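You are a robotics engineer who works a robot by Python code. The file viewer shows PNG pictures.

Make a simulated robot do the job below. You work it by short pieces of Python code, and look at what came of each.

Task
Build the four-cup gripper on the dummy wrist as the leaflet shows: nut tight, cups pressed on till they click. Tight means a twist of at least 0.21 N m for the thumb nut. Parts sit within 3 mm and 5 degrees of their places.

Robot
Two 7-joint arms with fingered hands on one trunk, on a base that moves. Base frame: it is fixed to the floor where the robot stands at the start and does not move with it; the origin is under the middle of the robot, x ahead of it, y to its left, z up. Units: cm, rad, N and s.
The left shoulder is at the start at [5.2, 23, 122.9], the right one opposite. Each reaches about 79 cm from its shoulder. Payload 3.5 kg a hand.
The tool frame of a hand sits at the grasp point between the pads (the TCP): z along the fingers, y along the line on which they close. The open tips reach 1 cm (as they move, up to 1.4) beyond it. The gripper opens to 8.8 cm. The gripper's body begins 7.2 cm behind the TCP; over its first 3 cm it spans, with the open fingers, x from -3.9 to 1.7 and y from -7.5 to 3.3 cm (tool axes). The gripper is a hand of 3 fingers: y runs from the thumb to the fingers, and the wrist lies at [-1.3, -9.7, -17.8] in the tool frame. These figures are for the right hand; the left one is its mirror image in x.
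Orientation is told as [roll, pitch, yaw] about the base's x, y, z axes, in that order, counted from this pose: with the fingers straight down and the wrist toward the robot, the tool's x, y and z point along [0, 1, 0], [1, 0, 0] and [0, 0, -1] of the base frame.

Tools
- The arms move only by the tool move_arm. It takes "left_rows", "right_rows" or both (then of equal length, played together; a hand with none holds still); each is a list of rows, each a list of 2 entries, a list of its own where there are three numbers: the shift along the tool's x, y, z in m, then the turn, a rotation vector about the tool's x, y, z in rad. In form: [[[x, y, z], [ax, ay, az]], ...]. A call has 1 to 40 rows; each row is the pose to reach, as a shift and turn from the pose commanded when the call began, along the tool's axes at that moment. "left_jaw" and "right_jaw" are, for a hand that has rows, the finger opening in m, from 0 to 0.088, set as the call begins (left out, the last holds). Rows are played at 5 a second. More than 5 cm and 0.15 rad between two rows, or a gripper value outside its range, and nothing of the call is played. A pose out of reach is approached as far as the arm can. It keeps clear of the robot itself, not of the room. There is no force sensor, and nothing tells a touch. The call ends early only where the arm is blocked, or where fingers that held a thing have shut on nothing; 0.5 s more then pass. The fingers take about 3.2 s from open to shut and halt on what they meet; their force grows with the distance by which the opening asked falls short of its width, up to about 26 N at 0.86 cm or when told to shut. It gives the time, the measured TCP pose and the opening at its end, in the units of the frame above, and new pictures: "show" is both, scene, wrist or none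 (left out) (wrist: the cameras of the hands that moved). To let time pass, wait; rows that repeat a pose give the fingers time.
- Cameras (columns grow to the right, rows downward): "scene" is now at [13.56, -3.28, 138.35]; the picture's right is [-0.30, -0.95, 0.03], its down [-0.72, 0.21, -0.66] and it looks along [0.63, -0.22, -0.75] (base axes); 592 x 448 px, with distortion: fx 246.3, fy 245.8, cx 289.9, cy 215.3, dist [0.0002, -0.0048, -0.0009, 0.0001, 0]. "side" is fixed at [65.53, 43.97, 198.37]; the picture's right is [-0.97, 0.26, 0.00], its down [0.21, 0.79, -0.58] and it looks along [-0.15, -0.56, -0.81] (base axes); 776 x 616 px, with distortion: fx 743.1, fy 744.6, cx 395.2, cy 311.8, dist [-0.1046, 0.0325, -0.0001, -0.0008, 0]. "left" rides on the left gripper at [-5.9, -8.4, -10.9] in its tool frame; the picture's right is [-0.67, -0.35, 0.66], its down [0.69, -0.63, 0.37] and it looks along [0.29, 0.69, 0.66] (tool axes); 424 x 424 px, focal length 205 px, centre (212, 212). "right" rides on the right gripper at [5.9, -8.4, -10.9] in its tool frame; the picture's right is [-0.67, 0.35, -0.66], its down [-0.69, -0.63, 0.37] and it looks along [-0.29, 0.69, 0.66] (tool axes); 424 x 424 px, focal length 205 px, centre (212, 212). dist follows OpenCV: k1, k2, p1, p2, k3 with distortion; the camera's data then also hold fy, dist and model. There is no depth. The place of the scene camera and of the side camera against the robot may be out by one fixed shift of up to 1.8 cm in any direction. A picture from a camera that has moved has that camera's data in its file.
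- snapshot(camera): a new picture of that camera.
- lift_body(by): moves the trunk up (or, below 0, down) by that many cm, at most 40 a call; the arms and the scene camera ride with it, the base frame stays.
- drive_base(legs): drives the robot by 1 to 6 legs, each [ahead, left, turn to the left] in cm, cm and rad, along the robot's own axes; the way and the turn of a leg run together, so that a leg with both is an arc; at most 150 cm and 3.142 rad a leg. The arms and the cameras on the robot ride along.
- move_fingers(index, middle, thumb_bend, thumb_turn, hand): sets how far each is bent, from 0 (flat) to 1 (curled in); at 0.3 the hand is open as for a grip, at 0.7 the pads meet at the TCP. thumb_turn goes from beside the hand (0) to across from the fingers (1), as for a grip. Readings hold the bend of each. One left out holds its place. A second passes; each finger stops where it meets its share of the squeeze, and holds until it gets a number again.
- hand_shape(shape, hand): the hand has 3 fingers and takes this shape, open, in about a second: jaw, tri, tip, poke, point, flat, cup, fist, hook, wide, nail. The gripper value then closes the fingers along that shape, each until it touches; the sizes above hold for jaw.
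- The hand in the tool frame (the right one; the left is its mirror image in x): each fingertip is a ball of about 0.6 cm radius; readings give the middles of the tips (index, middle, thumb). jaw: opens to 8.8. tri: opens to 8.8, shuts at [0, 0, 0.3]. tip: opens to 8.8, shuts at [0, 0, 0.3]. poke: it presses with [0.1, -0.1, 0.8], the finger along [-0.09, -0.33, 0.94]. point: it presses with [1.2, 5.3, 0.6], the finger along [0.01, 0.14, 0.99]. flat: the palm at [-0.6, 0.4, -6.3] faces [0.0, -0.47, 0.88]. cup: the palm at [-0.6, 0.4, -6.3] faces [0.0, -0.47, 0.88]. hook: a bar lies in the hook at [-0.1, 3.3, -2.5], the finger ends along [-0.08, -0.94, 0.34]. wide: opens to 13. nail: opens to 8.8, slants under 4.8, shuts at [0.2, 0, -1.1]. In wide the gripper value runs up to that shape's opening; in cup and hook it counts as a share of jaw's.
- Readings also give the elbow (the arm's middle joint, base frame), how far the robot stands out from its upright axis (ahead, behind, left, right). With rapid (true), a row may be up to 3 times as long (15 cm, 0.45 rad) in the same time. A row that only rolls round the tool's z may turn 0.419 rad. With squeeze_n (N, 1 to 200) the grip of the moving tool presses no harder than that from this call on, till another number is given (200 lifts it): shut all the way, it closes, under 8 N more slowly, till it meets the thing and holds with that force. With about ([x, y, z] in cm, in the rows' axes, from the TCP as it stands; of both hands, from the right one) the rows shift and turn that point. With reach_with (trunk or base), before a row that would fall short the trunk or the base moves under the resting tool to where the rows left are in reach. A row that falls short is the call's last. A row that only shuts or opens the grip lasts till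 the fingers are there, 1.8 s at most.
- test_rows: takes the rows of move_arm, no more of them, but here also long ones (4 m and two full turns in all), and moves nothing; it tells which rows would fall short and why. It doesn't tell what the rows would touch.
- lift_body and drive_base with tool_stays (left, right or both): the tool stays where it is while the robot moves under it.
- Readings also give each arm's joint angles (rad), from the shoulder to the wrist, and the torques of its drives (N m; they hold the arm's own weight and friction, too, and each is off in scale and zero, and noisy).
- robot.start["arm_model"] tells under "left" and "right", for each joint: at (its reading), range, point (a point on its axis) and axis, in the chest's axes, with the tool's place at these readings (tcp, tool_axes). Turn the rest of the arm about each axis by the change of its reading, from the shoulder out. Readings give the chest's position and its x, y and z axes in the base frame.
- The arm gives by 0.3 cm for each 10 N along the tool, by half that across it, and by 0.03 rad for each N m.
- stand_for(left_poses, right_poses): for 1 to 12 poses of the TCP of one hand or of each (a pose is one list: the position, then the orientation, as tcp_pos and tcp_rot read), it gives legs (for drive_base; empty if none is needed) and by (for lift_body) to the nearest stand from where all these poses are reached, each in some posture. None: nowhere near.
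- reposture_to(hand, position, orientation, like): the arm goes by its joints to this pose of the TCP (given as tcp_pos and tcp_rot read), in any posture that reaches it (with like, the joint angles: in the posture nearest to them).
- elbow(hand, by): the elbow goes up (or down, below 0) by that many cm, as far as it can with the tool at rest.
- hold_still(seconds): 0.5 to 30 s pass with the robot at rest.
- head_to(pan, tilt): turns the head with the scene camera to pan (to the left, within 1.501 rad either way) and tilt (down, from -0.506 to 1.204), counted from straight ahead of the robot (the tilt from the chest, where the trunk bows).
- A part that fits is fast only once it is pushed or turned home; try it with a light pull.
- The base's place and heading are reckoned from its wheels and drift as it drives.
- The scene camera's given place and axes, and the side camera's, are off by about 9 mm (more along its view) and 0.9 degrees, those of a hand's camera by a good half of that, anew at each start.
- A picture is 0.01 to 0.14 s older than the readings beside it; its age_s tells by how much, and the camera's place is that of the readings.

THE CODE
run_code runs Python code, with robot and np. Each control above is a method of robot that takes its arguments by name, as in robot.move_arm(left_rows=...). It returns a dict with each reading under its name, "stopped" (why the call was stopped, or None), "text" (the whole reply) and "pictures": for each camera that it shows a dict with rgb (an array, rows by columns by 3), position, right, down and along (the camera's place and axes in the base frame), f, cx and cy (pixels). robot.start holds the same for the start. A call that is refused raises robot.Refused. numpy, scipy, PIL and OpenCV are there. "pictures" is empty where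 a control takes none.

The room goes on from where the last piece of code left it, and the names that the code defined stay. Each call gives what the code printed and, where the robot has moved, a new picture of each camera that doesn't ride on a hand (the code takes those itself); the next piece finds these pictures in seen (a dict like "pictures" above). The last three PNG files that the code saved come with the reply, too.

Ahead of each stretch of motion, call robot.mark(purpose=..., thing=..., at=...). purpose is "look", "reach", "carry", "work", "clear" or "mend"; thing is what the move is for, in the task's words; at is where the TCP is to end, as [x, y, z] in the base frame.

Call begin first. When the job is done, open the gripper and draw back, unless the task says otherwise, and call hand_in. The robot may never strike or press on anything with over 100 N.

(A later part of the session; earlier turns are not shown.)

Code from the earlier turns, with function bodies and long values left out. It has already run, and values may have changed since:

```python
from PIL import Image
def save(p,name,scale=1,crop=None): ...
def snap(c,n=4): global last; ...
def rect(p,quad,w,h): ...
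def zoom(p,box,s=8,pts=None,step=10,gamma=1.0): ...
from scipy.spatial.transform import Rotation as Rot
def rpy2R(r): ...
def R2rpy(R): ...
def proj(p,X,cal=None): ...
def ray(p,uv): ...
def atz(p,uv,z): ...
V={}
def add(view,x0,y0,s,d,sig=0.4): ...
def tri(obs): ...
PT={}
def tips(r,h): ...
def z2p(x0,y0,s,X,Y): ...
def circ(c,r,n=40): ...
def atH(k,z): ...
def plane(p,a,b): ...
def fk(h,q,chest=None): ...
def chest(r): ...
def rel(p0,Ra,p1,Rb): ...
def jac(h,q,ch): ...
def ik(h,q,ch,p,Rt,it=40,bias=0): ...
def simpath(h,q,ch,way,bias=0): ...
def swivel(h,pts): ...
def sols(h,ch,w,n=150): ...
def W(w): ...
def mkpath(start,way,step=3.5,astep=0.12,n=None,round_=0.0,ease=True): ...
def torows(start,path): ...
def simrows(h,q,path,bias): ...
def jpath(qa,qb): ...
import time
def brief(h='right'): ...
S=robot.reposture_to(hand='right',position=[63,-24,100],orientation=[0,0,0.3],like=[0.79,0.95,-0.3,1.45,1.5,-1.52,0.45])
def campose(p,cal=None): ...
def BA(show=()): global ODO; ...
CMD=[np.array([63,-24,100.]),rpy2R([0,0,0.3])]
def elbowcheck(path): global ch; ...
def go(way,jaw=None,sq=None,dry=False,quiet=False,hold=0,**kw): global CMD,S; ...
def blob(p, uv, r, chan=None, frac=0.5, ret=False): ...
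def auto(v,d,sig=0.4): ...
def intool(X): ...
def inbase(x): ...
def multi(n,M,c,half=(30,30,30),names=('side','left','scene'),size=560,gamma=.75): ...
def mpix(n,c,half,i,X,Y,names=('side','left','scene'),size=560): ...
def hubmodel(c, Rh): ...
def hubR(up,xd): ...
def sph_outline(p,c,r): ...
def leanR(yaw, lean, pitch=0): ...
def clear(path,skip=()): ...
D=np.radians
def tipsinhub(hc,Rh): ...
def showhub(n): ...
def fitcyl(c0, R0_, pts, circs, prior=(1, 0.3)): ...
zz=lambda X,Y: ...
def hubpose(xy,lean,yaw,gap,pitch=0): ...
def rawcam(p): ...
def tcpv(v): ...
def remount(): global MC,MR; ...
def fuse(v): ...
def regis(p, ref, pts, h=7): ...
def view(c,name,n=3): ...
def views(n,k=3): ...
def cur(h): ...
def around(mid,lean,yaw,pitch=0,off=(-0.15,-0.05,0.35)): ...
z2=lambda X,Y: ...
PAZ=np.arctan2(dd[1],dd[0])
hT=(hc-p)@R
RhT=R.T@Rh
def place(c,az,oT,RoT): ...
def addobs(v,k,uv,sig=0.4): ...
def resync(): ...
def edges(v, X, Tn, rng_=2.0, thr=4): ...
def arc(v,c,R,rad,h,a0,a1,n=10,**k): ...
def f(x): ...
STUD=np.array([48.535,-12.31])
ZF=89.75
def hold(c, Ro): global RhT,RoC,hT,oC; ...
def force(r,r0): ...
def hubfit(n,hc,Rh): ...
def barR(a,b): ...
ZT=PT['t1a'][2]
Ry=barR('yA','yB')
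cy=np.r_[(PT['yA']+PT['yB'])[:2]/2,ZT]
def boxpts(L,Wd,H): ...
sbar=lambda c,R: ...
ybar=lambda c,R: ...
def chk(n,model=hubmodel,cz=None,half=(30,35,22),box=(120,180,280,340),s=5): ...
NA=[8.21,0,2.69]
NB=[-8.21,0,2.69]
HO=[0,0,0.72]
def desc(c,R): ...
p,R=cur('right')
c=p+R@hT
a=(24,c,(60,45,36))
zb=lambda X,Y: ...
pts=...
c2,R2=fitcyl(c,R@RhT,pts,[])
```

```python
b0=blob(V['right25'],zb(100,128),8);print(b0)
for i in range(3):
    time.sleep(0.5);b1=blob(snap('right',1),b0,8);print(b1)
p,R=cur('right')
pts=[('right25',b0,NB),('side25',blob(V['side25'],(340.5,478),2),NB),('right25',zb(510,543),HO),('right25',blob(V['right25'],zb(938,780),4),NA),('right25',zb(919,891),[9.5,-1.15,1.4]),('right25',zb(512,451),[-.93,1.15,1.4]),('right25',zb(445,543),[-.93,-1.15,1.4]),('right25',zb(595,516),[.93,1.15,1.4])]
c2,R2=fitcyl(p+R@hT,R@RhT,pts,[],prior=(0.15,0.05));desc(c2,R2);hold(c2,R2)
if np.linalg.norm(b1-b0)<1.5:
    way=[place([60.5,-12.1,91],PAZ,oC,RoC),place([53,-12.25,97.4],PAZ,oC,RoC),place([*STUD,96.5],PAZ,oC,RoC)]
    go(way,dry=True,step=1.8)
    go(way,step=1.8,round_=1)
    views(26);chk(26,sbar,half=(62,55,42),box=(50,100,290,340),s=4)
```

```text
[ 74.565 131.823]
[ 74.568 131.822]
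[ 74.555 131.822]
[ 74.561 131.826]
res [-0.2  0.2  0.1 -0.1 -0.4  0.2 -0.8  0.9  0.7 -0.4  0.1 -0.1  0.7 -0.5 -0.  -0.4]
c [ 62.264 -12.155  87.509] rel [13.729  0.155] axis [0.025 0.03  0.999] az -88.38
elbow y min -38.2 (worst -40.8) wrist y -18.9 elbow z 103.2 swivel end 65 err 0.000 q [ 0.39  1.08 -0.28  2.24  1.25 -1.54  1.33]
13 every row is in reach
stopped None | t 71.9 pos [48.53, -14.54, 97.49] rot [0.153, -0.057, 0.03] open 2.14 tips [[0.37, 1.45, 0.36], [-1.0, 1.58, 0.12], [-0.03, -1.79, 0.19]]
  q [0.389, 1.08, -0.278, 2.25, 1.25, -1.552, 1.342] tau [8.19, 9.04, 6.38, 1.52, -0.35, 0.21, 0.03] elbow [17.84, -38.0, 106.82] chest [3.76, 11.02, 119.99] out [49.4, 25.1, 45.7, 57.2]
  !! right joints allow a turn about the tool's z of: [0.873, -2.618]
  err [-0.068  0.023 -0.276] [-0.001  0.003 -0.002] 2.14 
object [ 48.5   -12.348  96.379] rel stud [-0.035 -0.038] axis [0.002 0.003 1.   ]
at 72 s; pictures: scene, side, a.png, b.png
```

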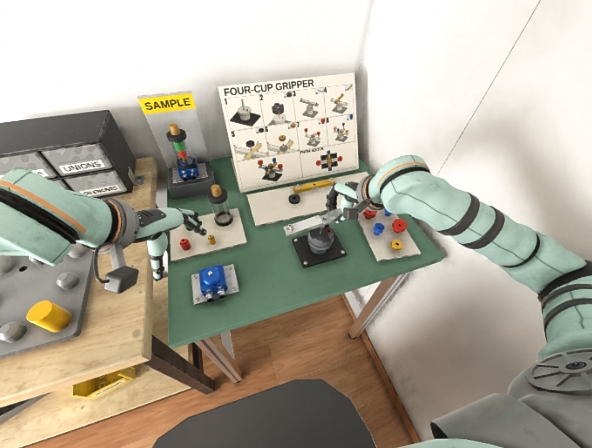

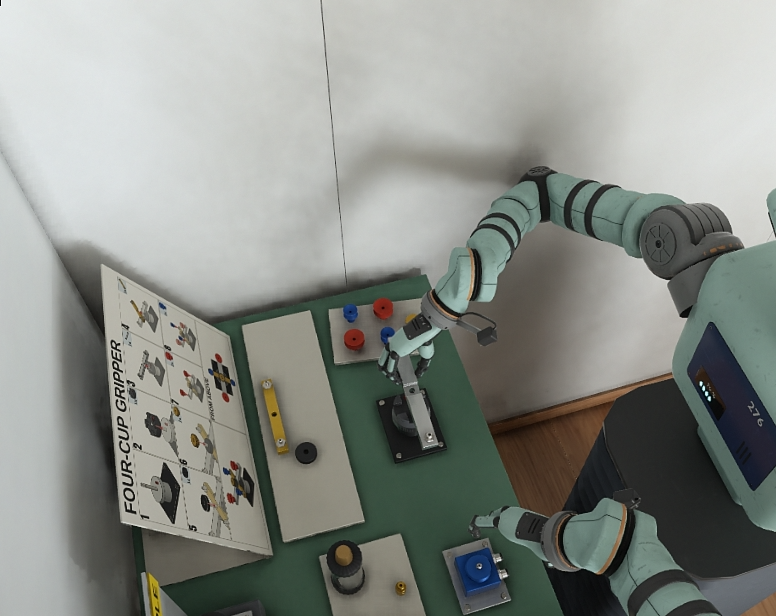

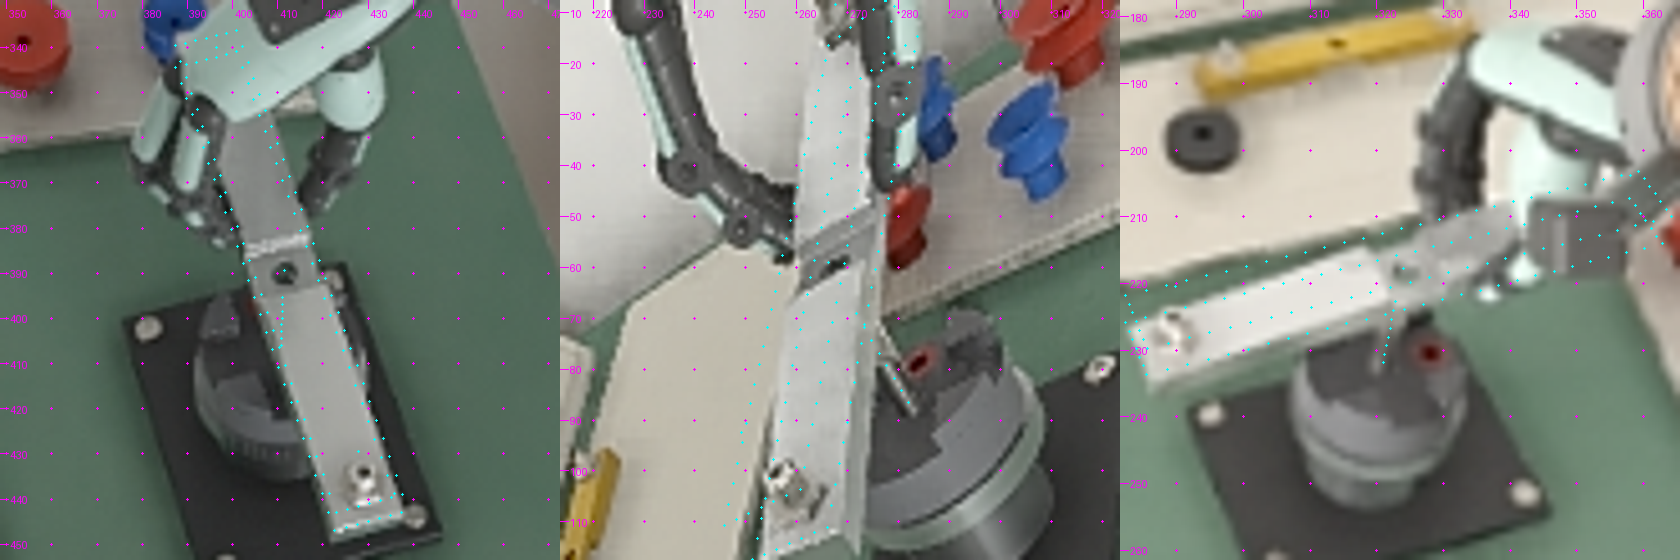

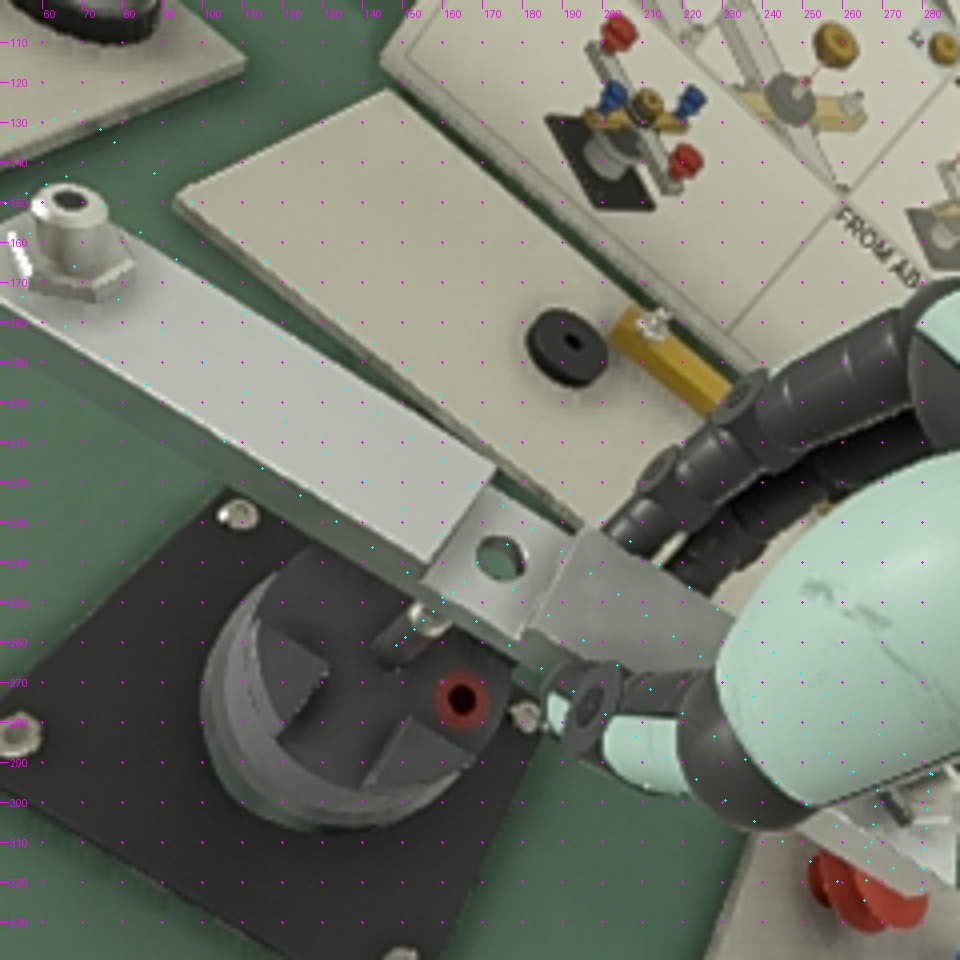

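```python
p,R=cur('right');c=p+R@hT;a=(26,[*c[:2],c[2]],(62,55,42))
b0=blob(V['right26'],zb(67,201),8);print(b0,blob(snap('right',1),b0,8))
pts=[('right26',b0,NB),('side26',blob(V['side26'],mpix(*a,0,364,472),2),NB),('left26',blob(V['left26'],mpix(*a,1,777,469),2),NB),('right26',zb(501,558),HO),('side26',mpix(*a,0,285,272),HO),('left26',mpix(*a,1,830,269),HO),('scene26',mpix(*a,2,1402,272),HO),('right26',zb(952,886),[9.5,-1.15,1.4]),('right26',zb(498,467),[-.93,1.15,1.4]),('right26',zb(428,563),[-.93,-1.15,1.4]),('right26',zb(587,523),[.93,1.15,1.4])]
c2,R2=fitcyl(c,R@RhT,pts,[]);desc(c2,R2);hold(c2,R2);print('tips in bar',(tips(S,'right')-c2)@R2)
print(blob(V['right26'],zb(462,699),6),proj(V['right26'],np.r_[STUD+1.91*np.array([np.cos(PAZ),np.sin(PAZ)]),ZF+1.97]),zb(238,514),proj(V['right26'],PT['s4']))
```

```text
[ 67.085 149.641] [ 67.088 149.649]
res [-0.   0.2  0.  -0.1  0.3 -0.1 -0.  -0.1 -0.   0.3  1.3  0.   0.4  0.6 -0.1  0.2  0.1 -0.4  0.6 -0.5 -0.2 -0.3]
c [ 48.494 -12.51   96.025] rel [-0.041 -0.2  ] axis [-0.073  0.126  0.989] az -88.4
tips in bar [[ 1.754  1.511  0.93 ]
 [ 3.137  1.632  0.779]
 [ 2.168 -1.73   1.022]]
[165.114 274.456] [166.174 273.692] [109. 228.] [110.134 227.398]
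at 72 s; pictures: none, as the robot has not moved
```

```python
R2=hubR(R2[:,2]+[0.01,0.015,0],R2[:,0]);hold(c2,R2);S0=S
go([place([*STUD,95.85],PAZ,oC,RoC),place([*STUD,94.8],PAZ,oC,RoC)],step=0.4,astep=0.05,quiet=True);print('F',force(S,S0),S['right_elbow'],S['stands out'])
views(27);chk(27,sbar,half=(62,55,42),box=(50,100,290,340),s=4)
```

```text
err [-0.01  -0.082  0.015] [-0.004  0.002  0.002] 2.14 [7.83, 8.48, 6.49, 1.86, -0.34, 0.43, 0.07]
F [-0.957 -1.095  0.084] [16.8, -38.29, 105.78] [49.7, 25.1, 45.7, 57.3]
object [ 48.564 -12.401  94.985] rel stud [ 0.029 -0.091] axis [-0.003  0.003  1.   ]
at 74 s; pictures: scene, side, a.png, b.png
```

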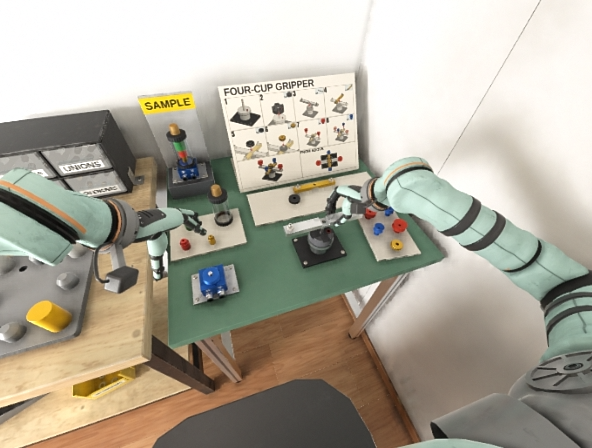

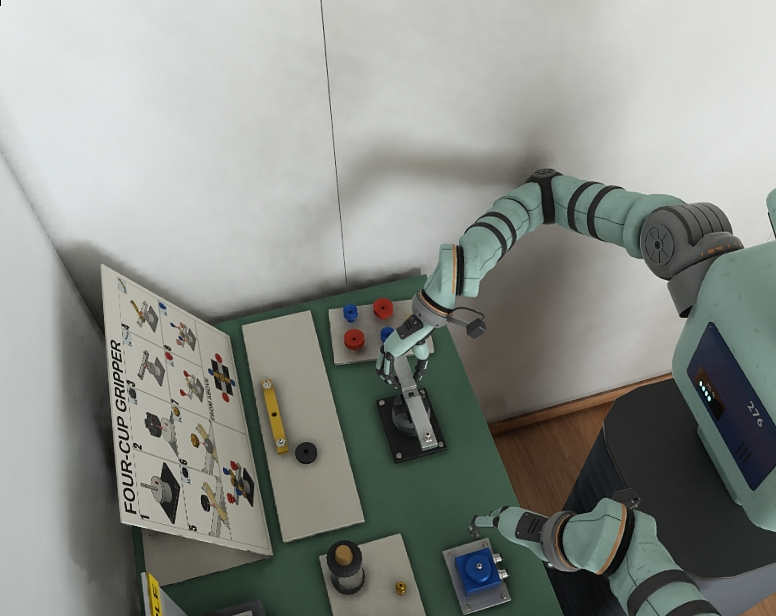

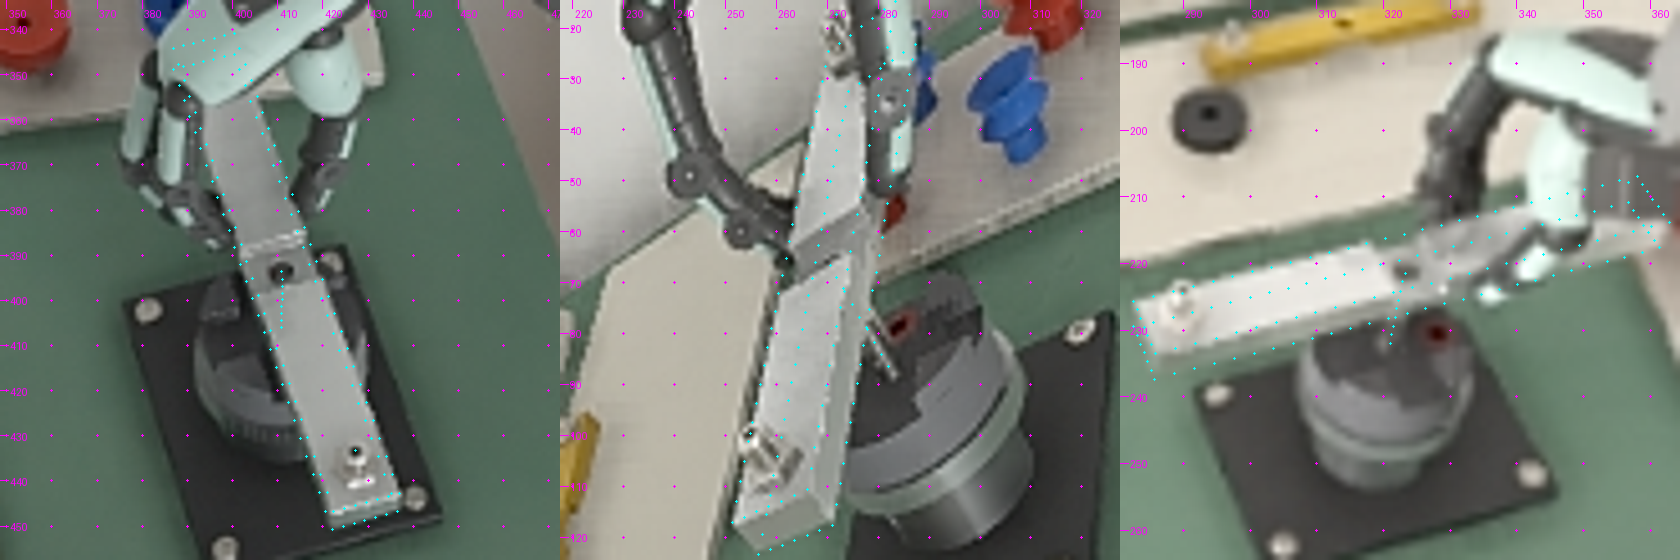

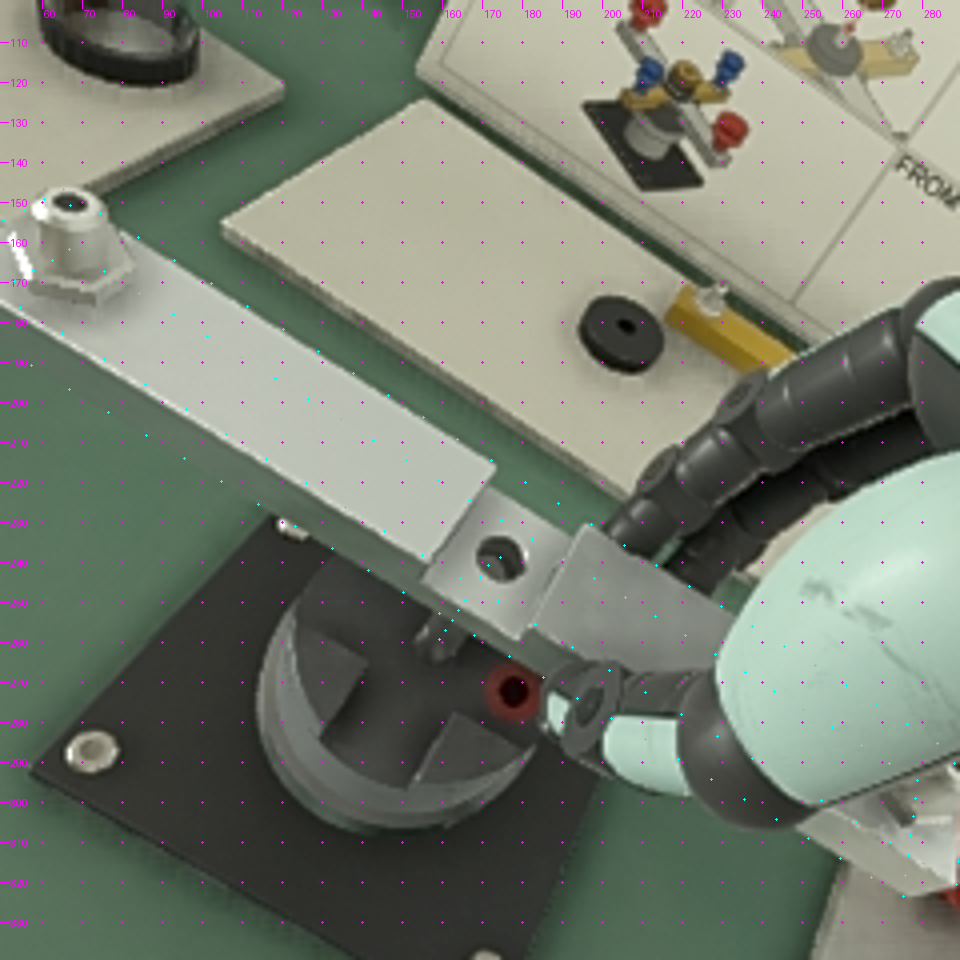

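```python
RoC=RoC@Rot.from_rotvec([0,0.012,0]).as_matrix();print((CMD[1]@RoC)[:,2])
S0=S
go([place([*(STUD+[0,0.05]),94],PAZ,oC,RoC),place([*(STUD+[0.03,0.05]),91.88],PAZ,oC,RoC)],step=0.55,quiet=True);print('F',force(S,S0),S['right_elbow'],S['stands out'])
views(28);chk(28,sbar,half=(62,55,42),box=(50,100,290,340),s=4)
```

```text
[ 0.    -0.012  1.   ]
  err [-0.01   0.041 -0.032] [0.001 0.003 0.001] 2.21 [7.34, 8.36, 6.24, 2.1, -0.37, 0.35, 0.07]
F [0.22  0.154 0.382] [16.19, -37.13, 104.58] [49.8, 25.1, 45.7, 56.6]
object [ 48.58  -12.183  92.052] rel stud [0.045 0.127] axis [0.001 0.011 1.   ]
at 76 s; pictures: scene, side, a.png, b.png
```

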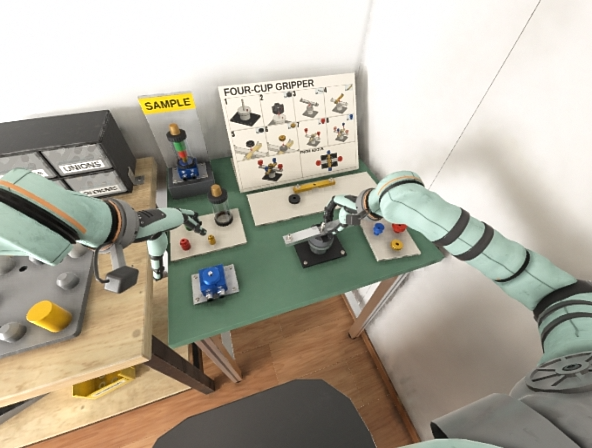

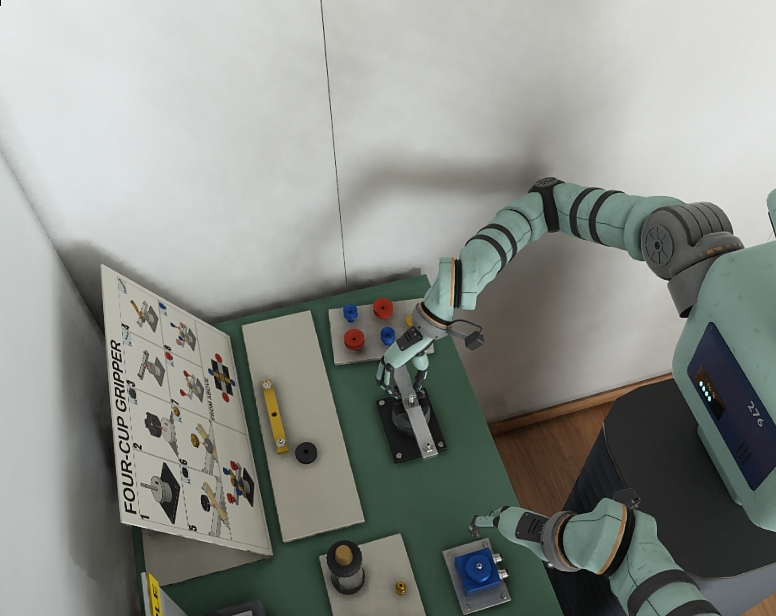

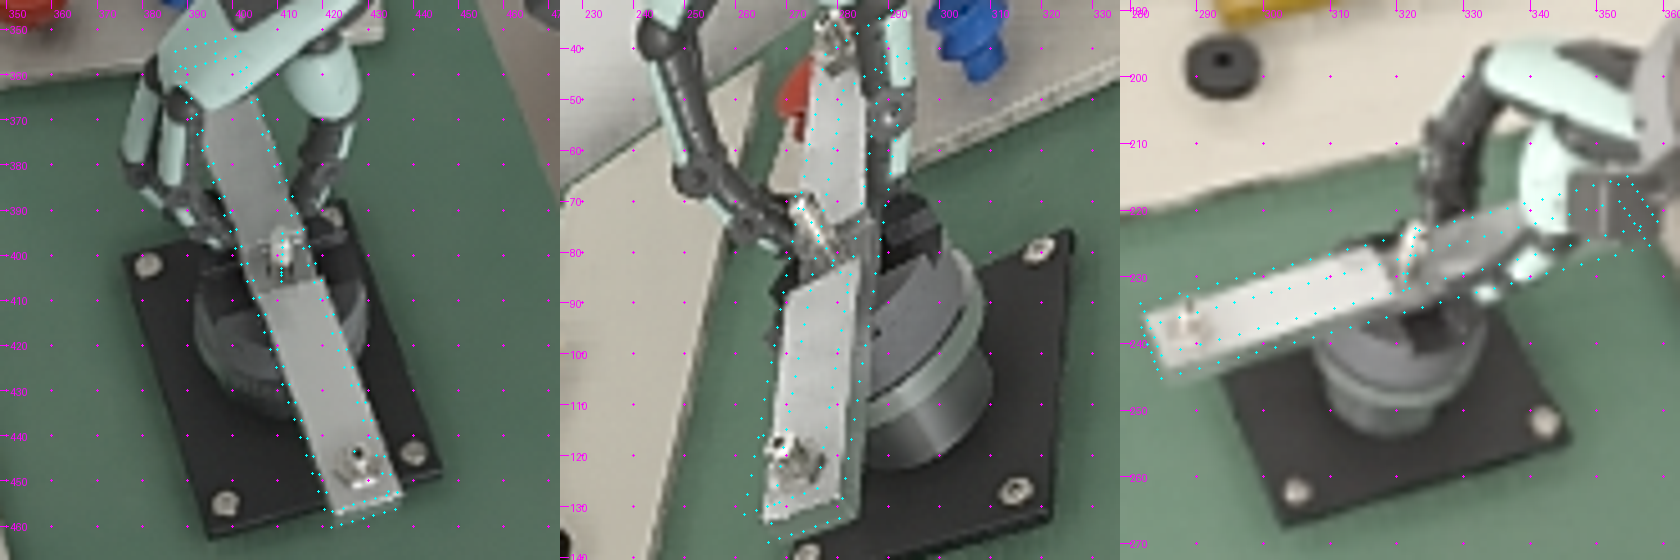

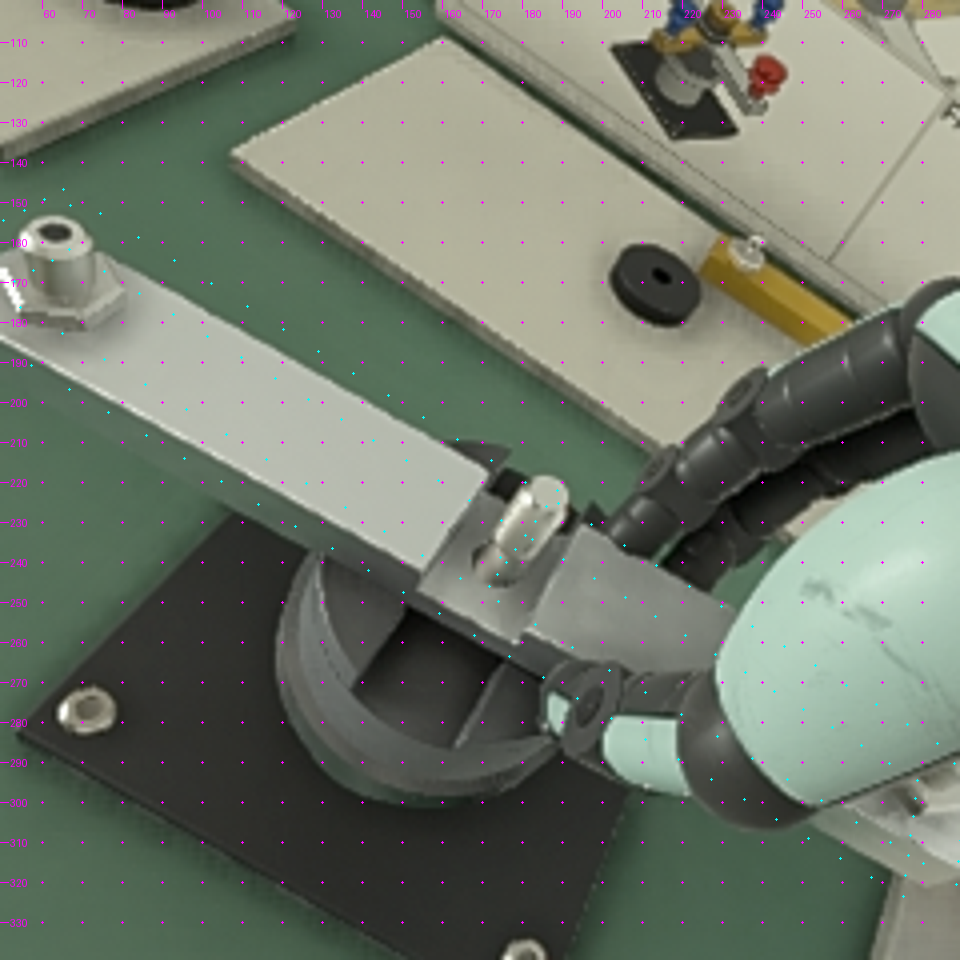

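```python
go([(CMD[0]-[0,0.05,.2],CMD[1])],n=1,quiet=True);print('F',force(S,S0))
robot.mark(purpose="clear",thing="long silver bar",at=list(CMD[0]+[0,0,.2]))
go([(CMD[0]+[0,0,.15],CMD[1])],n=1,hold=2,jaw=3.7,quiet=True)
views(29)
Rz=lambda a:Rot.from_rotvec([0,0,a]).as_matrix()
ZH=ZF+1.97;hold(np.r_[STUD,ZH],Rz(PAZ));chk(29,sbar,half=(62,55,42),box=(50,100,290,340),s=4)
c=np.r_[STUD,ZH]+Rz(PAZ)@NB
o=[(v+'29',blob(V[v+'29'],proj(V[v+'29'],c),r)) for v,r in[('right',10),('side',2),('left',2)]];print(tri(o),c)
```

```text
err [-0.09  -0.019  0.218] [0.001 0.003 0.001] 2.27 [6.54, 9.2, 6.42, 1.53, -0.41, 0.15, -0.01]
F [1.153 1.45  0.402]
  err [-0.08  -0.059  0.108] [0.001 0.003 0.001] 3.4 [7.02, 8.37, 6.06, 2.13, -0.26, 0.23, 0.01]
object [ 48.535 -12.31   91.72 ] rel stud [ 0. -0.] axis [ 0. -0.  1.]
[48.147 -4.147 94.408] [48.306 -4.103 94.41 ]
at 77 s; pictures: scene, side, a.png, b.png
```

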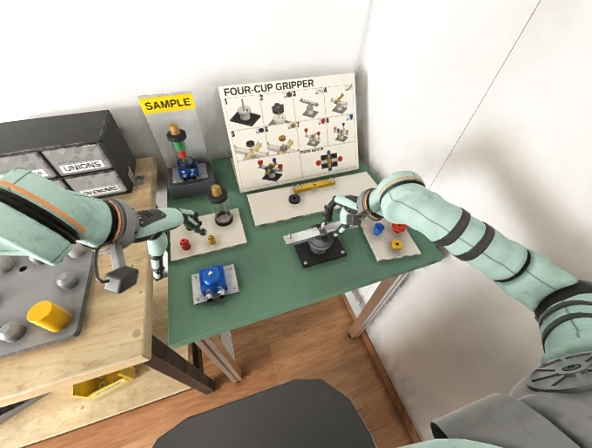

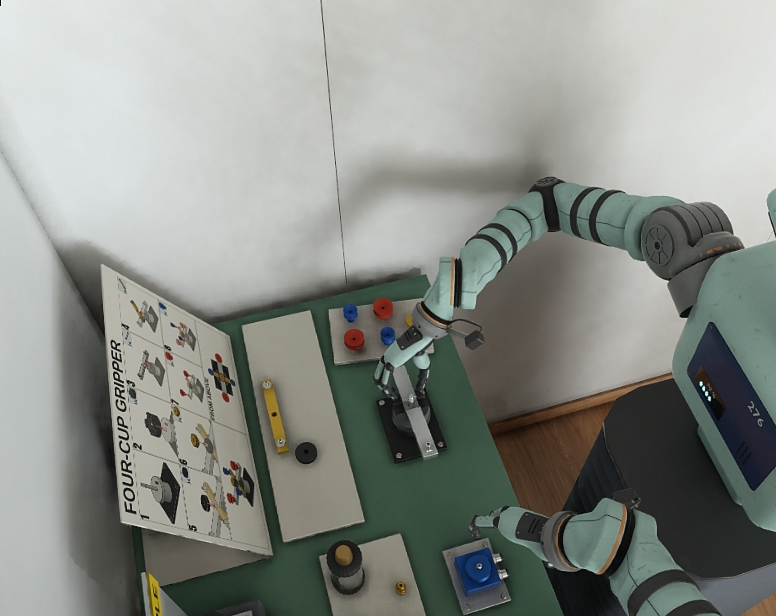

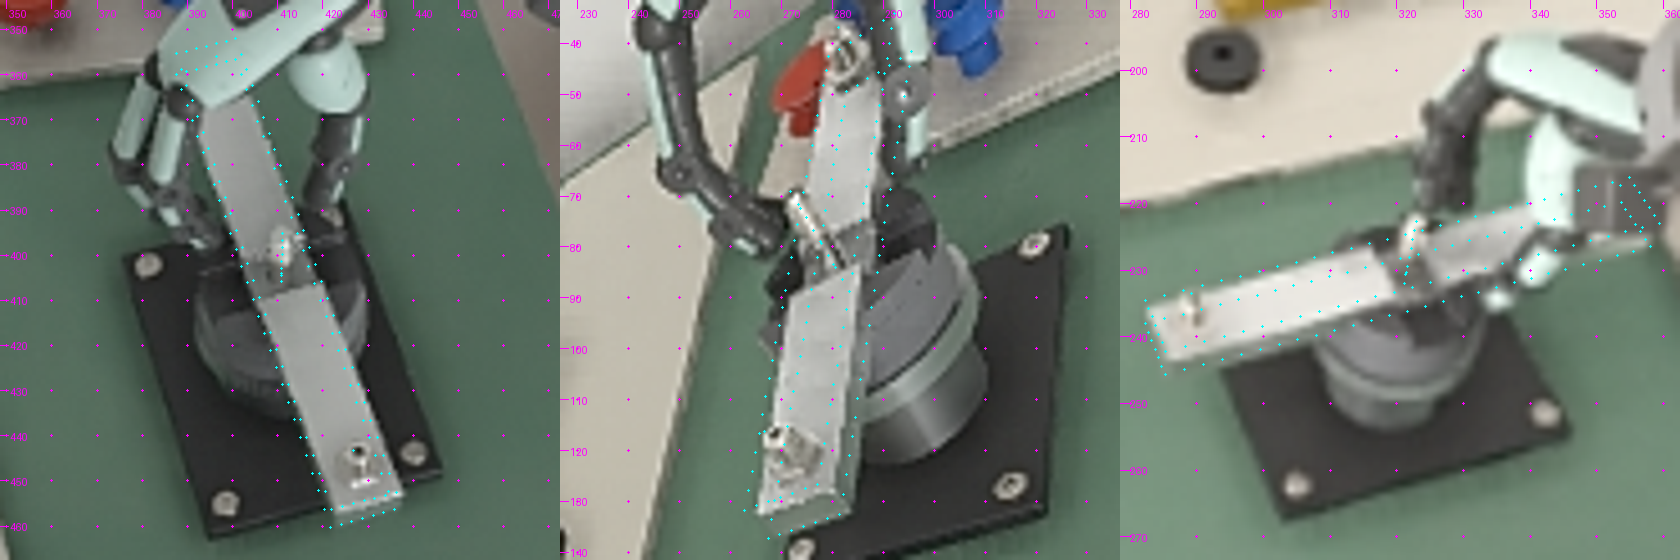

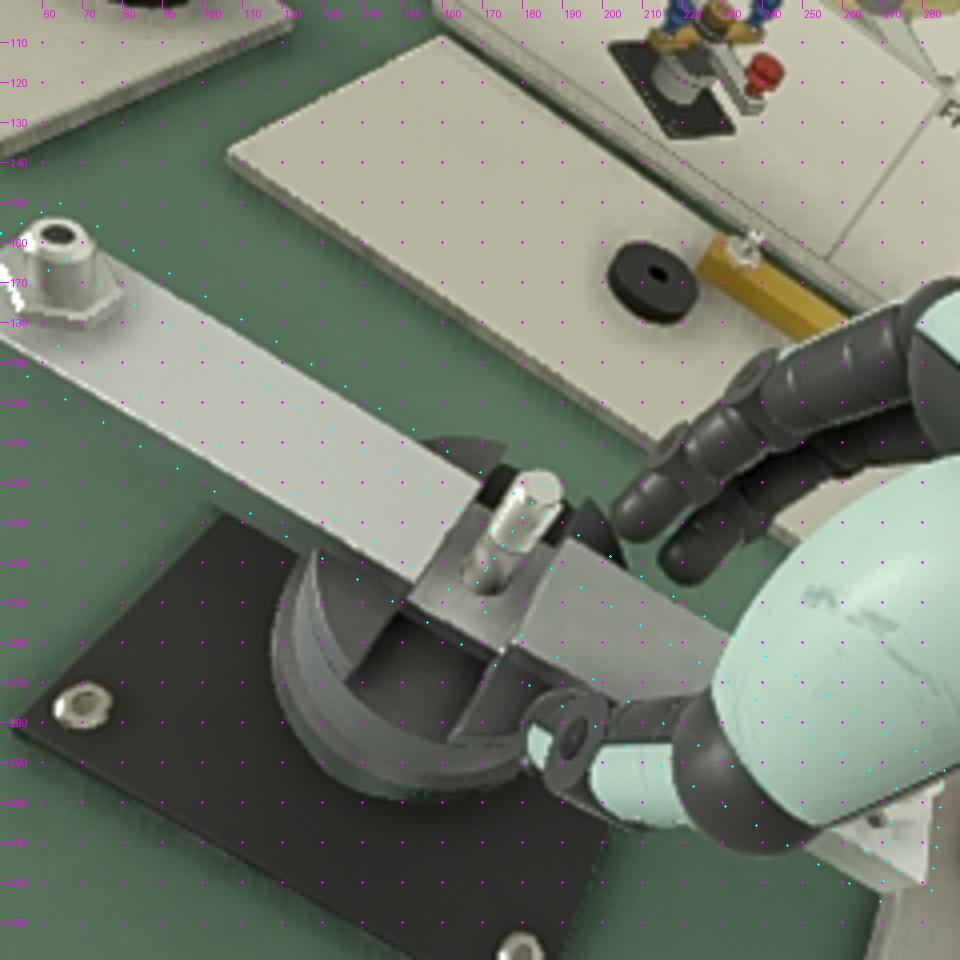

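```python
cy[2]=ZT;g=cy+2.35*Ry[:,0]+[0,0,1.05];yaw=np.arctan2(Ry[1,0],Ry[0,0])+np.pi/2
r_=R2rpy(CMD[1])
way=[[*(CMD[0]+[0,-0.3,3]),r_[0]*.85,0,r_[2]],[52,-15.5,97.3,0.15,0,0.03],[66,-20.5,94.5,0.0,0,yaw],[g[0],g[1],90.3,yaw]]
go(way,dry=True,round_=.7);clear(mkpath(tuple(CMD),way,round_=.7))
robot.mark(purpose="reach",thing="short yellow bar",at=list(g))
go(way,jaw=3.3,round_=.7,step=3)
views(30)
zoom(V['right30'],(60,130,300,370),4,proj(V['right30'],np.r_[ybar(cy,Ry),tips(S,'right'),circ(PT['wa'],1.75)])).save('b.png')
multi(30,sbar(np.r_[STUD,ZH],Rz(D(-87.3))),[*STUD,92],(62,55,42)).save('a.png')
```

```text
elbow y min -37.9 (worst -40.8) wrist y -23.3 elbow z 105.6 swivel end 55 err 0.000 q [ 0.94  0.71 -0.48  1.01  1.13 -1.19  0.53]
10 every row is in reach
{'leaflet': (2.8, 10)}
stopped None | t 80.0 pos [70.33, -21.78, 90.15] rot [-0.002, 0.004, 0.041] open 3.37 tips [[0.52, 2.22, 0.39], [-0.86, 2.32, 0.34], [0.07, -2.37, 0.18]]
  q [0.923, 0.721, -0.489, 1.04, 1.133, -1.208, 0.55] tau [13.86, 8.54, 5.24, 3.07, -0.25, 0.34, 0.08] elbow [32.09, -27.64, 107.46] chest [3.82, 11.04, 120.0] out [71.8, 25.1, 45.8, 46.2]
  !! right joints allow a turn about the tool's z of: [1.396, -0.698]
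  err [-0.157 -0.182 -0.15 ] [-0.002  0.004 -0.001] 3.37
at 80 s; pictures: scene, side, b.png, a.png
```

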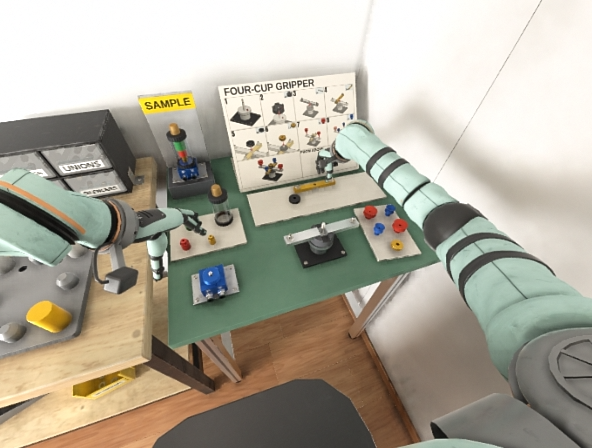

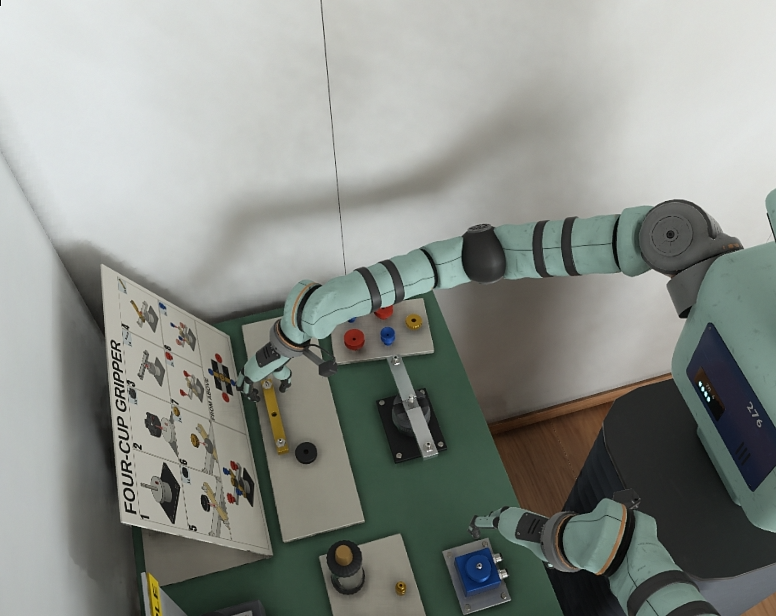

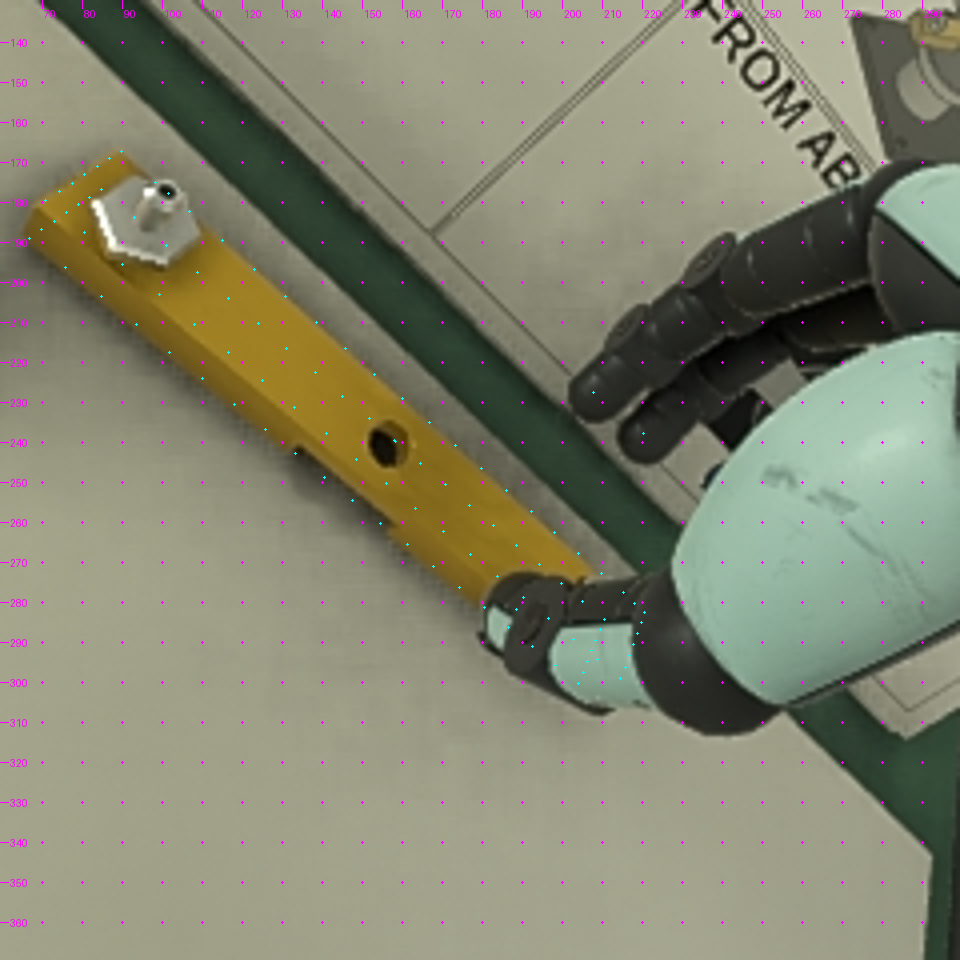

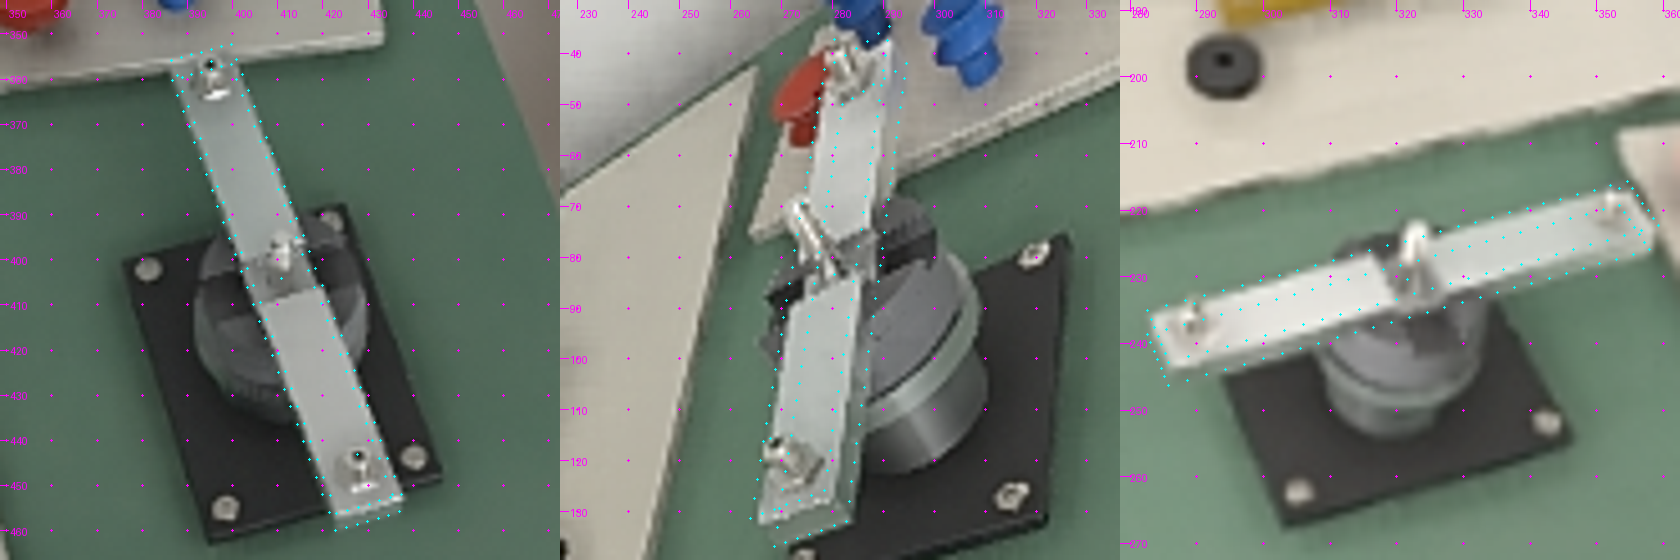

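```python
auto('right30',dict(yB=4));add('right30',60,130,4,dict(yh=(389,444)),0.5)
S0=S
go([[g[0]+0.1,g[1]+0.15,86.9,0,-0.003,yaw]],step=1.3,quiet=True);print('F',force(S,S0))
go([tuple(CMD)],jaw=0,sq=14)
view('right','right31');hold(cy,Ry);print('tips in bar',(tips(S,'right')-cy)@Ry)
robot.mark(purpose="carry",thing="short yellow bar",at=[STUD[0]+2.3,STUD[1],92.9])
go([[*(CMD[0]+[-0.2,0,1.6]),0.04,0,yaw]],n=3,quiet=True)
views(32)
chk(32,ybar,half=(45,35,28),box=(50,100,290,340),s=4)
```

```text
yB [-0.212 -0.926] hole radius 0.113
  err [ 0.093 -0.112 -0.13 ] [-0.002  0.007 -0.001] 3.37 [12.98, 6.84, 4.14, 2.89, -0.12, 0.19, 0.05]
F [-0.017 -0.924  2.791]
stopped None | t 82.7 pos [70.64, -21.53, 86.77] rot [-0.002, 0.002, 0.041] open 1.27 tips [[0.52, 1.04, 0.32], [-0.94, 1.03, 0.3], [-0.03, -1.56, 0.14]]
  q [0.913, 0.672, -0.503, 0.946, 1.087, -1.101, 0.483] tau [13.85, 7.38, 4.52, 2.4, -0.12, 0.14, -0.03] elbow [32.22, -26.13, 106.3] chest [3.78, 11.07, 120.0] out [71.1, 25.1, 45.8, 45.0]
  !! right joints allow a turn about the tool's z of: [1.222, -0.524]
  err [ 0.053 -0.082 -0.13 ] [-0.002  0.005 -0.001] 1.27 
tips in bar [[ 1.77   1.196  0.757]
 [ 3.23   1.185  0.78 ]
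 [ 2.318 -1.404  0.943]]
  err [-0.097 -0.082 -0.11 ] [-0.002 -0.003 -0.001] 1.18 [14.29, 8.47, 5.43, 3.35, -0.06, 0.36, 0.03]
object [ 70.181 -19.166  87.388] rel stud [21.646 -6.856] axis [-0.004 -0.04   0.999]
at 84 s; pictures: scene, side, a.png, b.png
```

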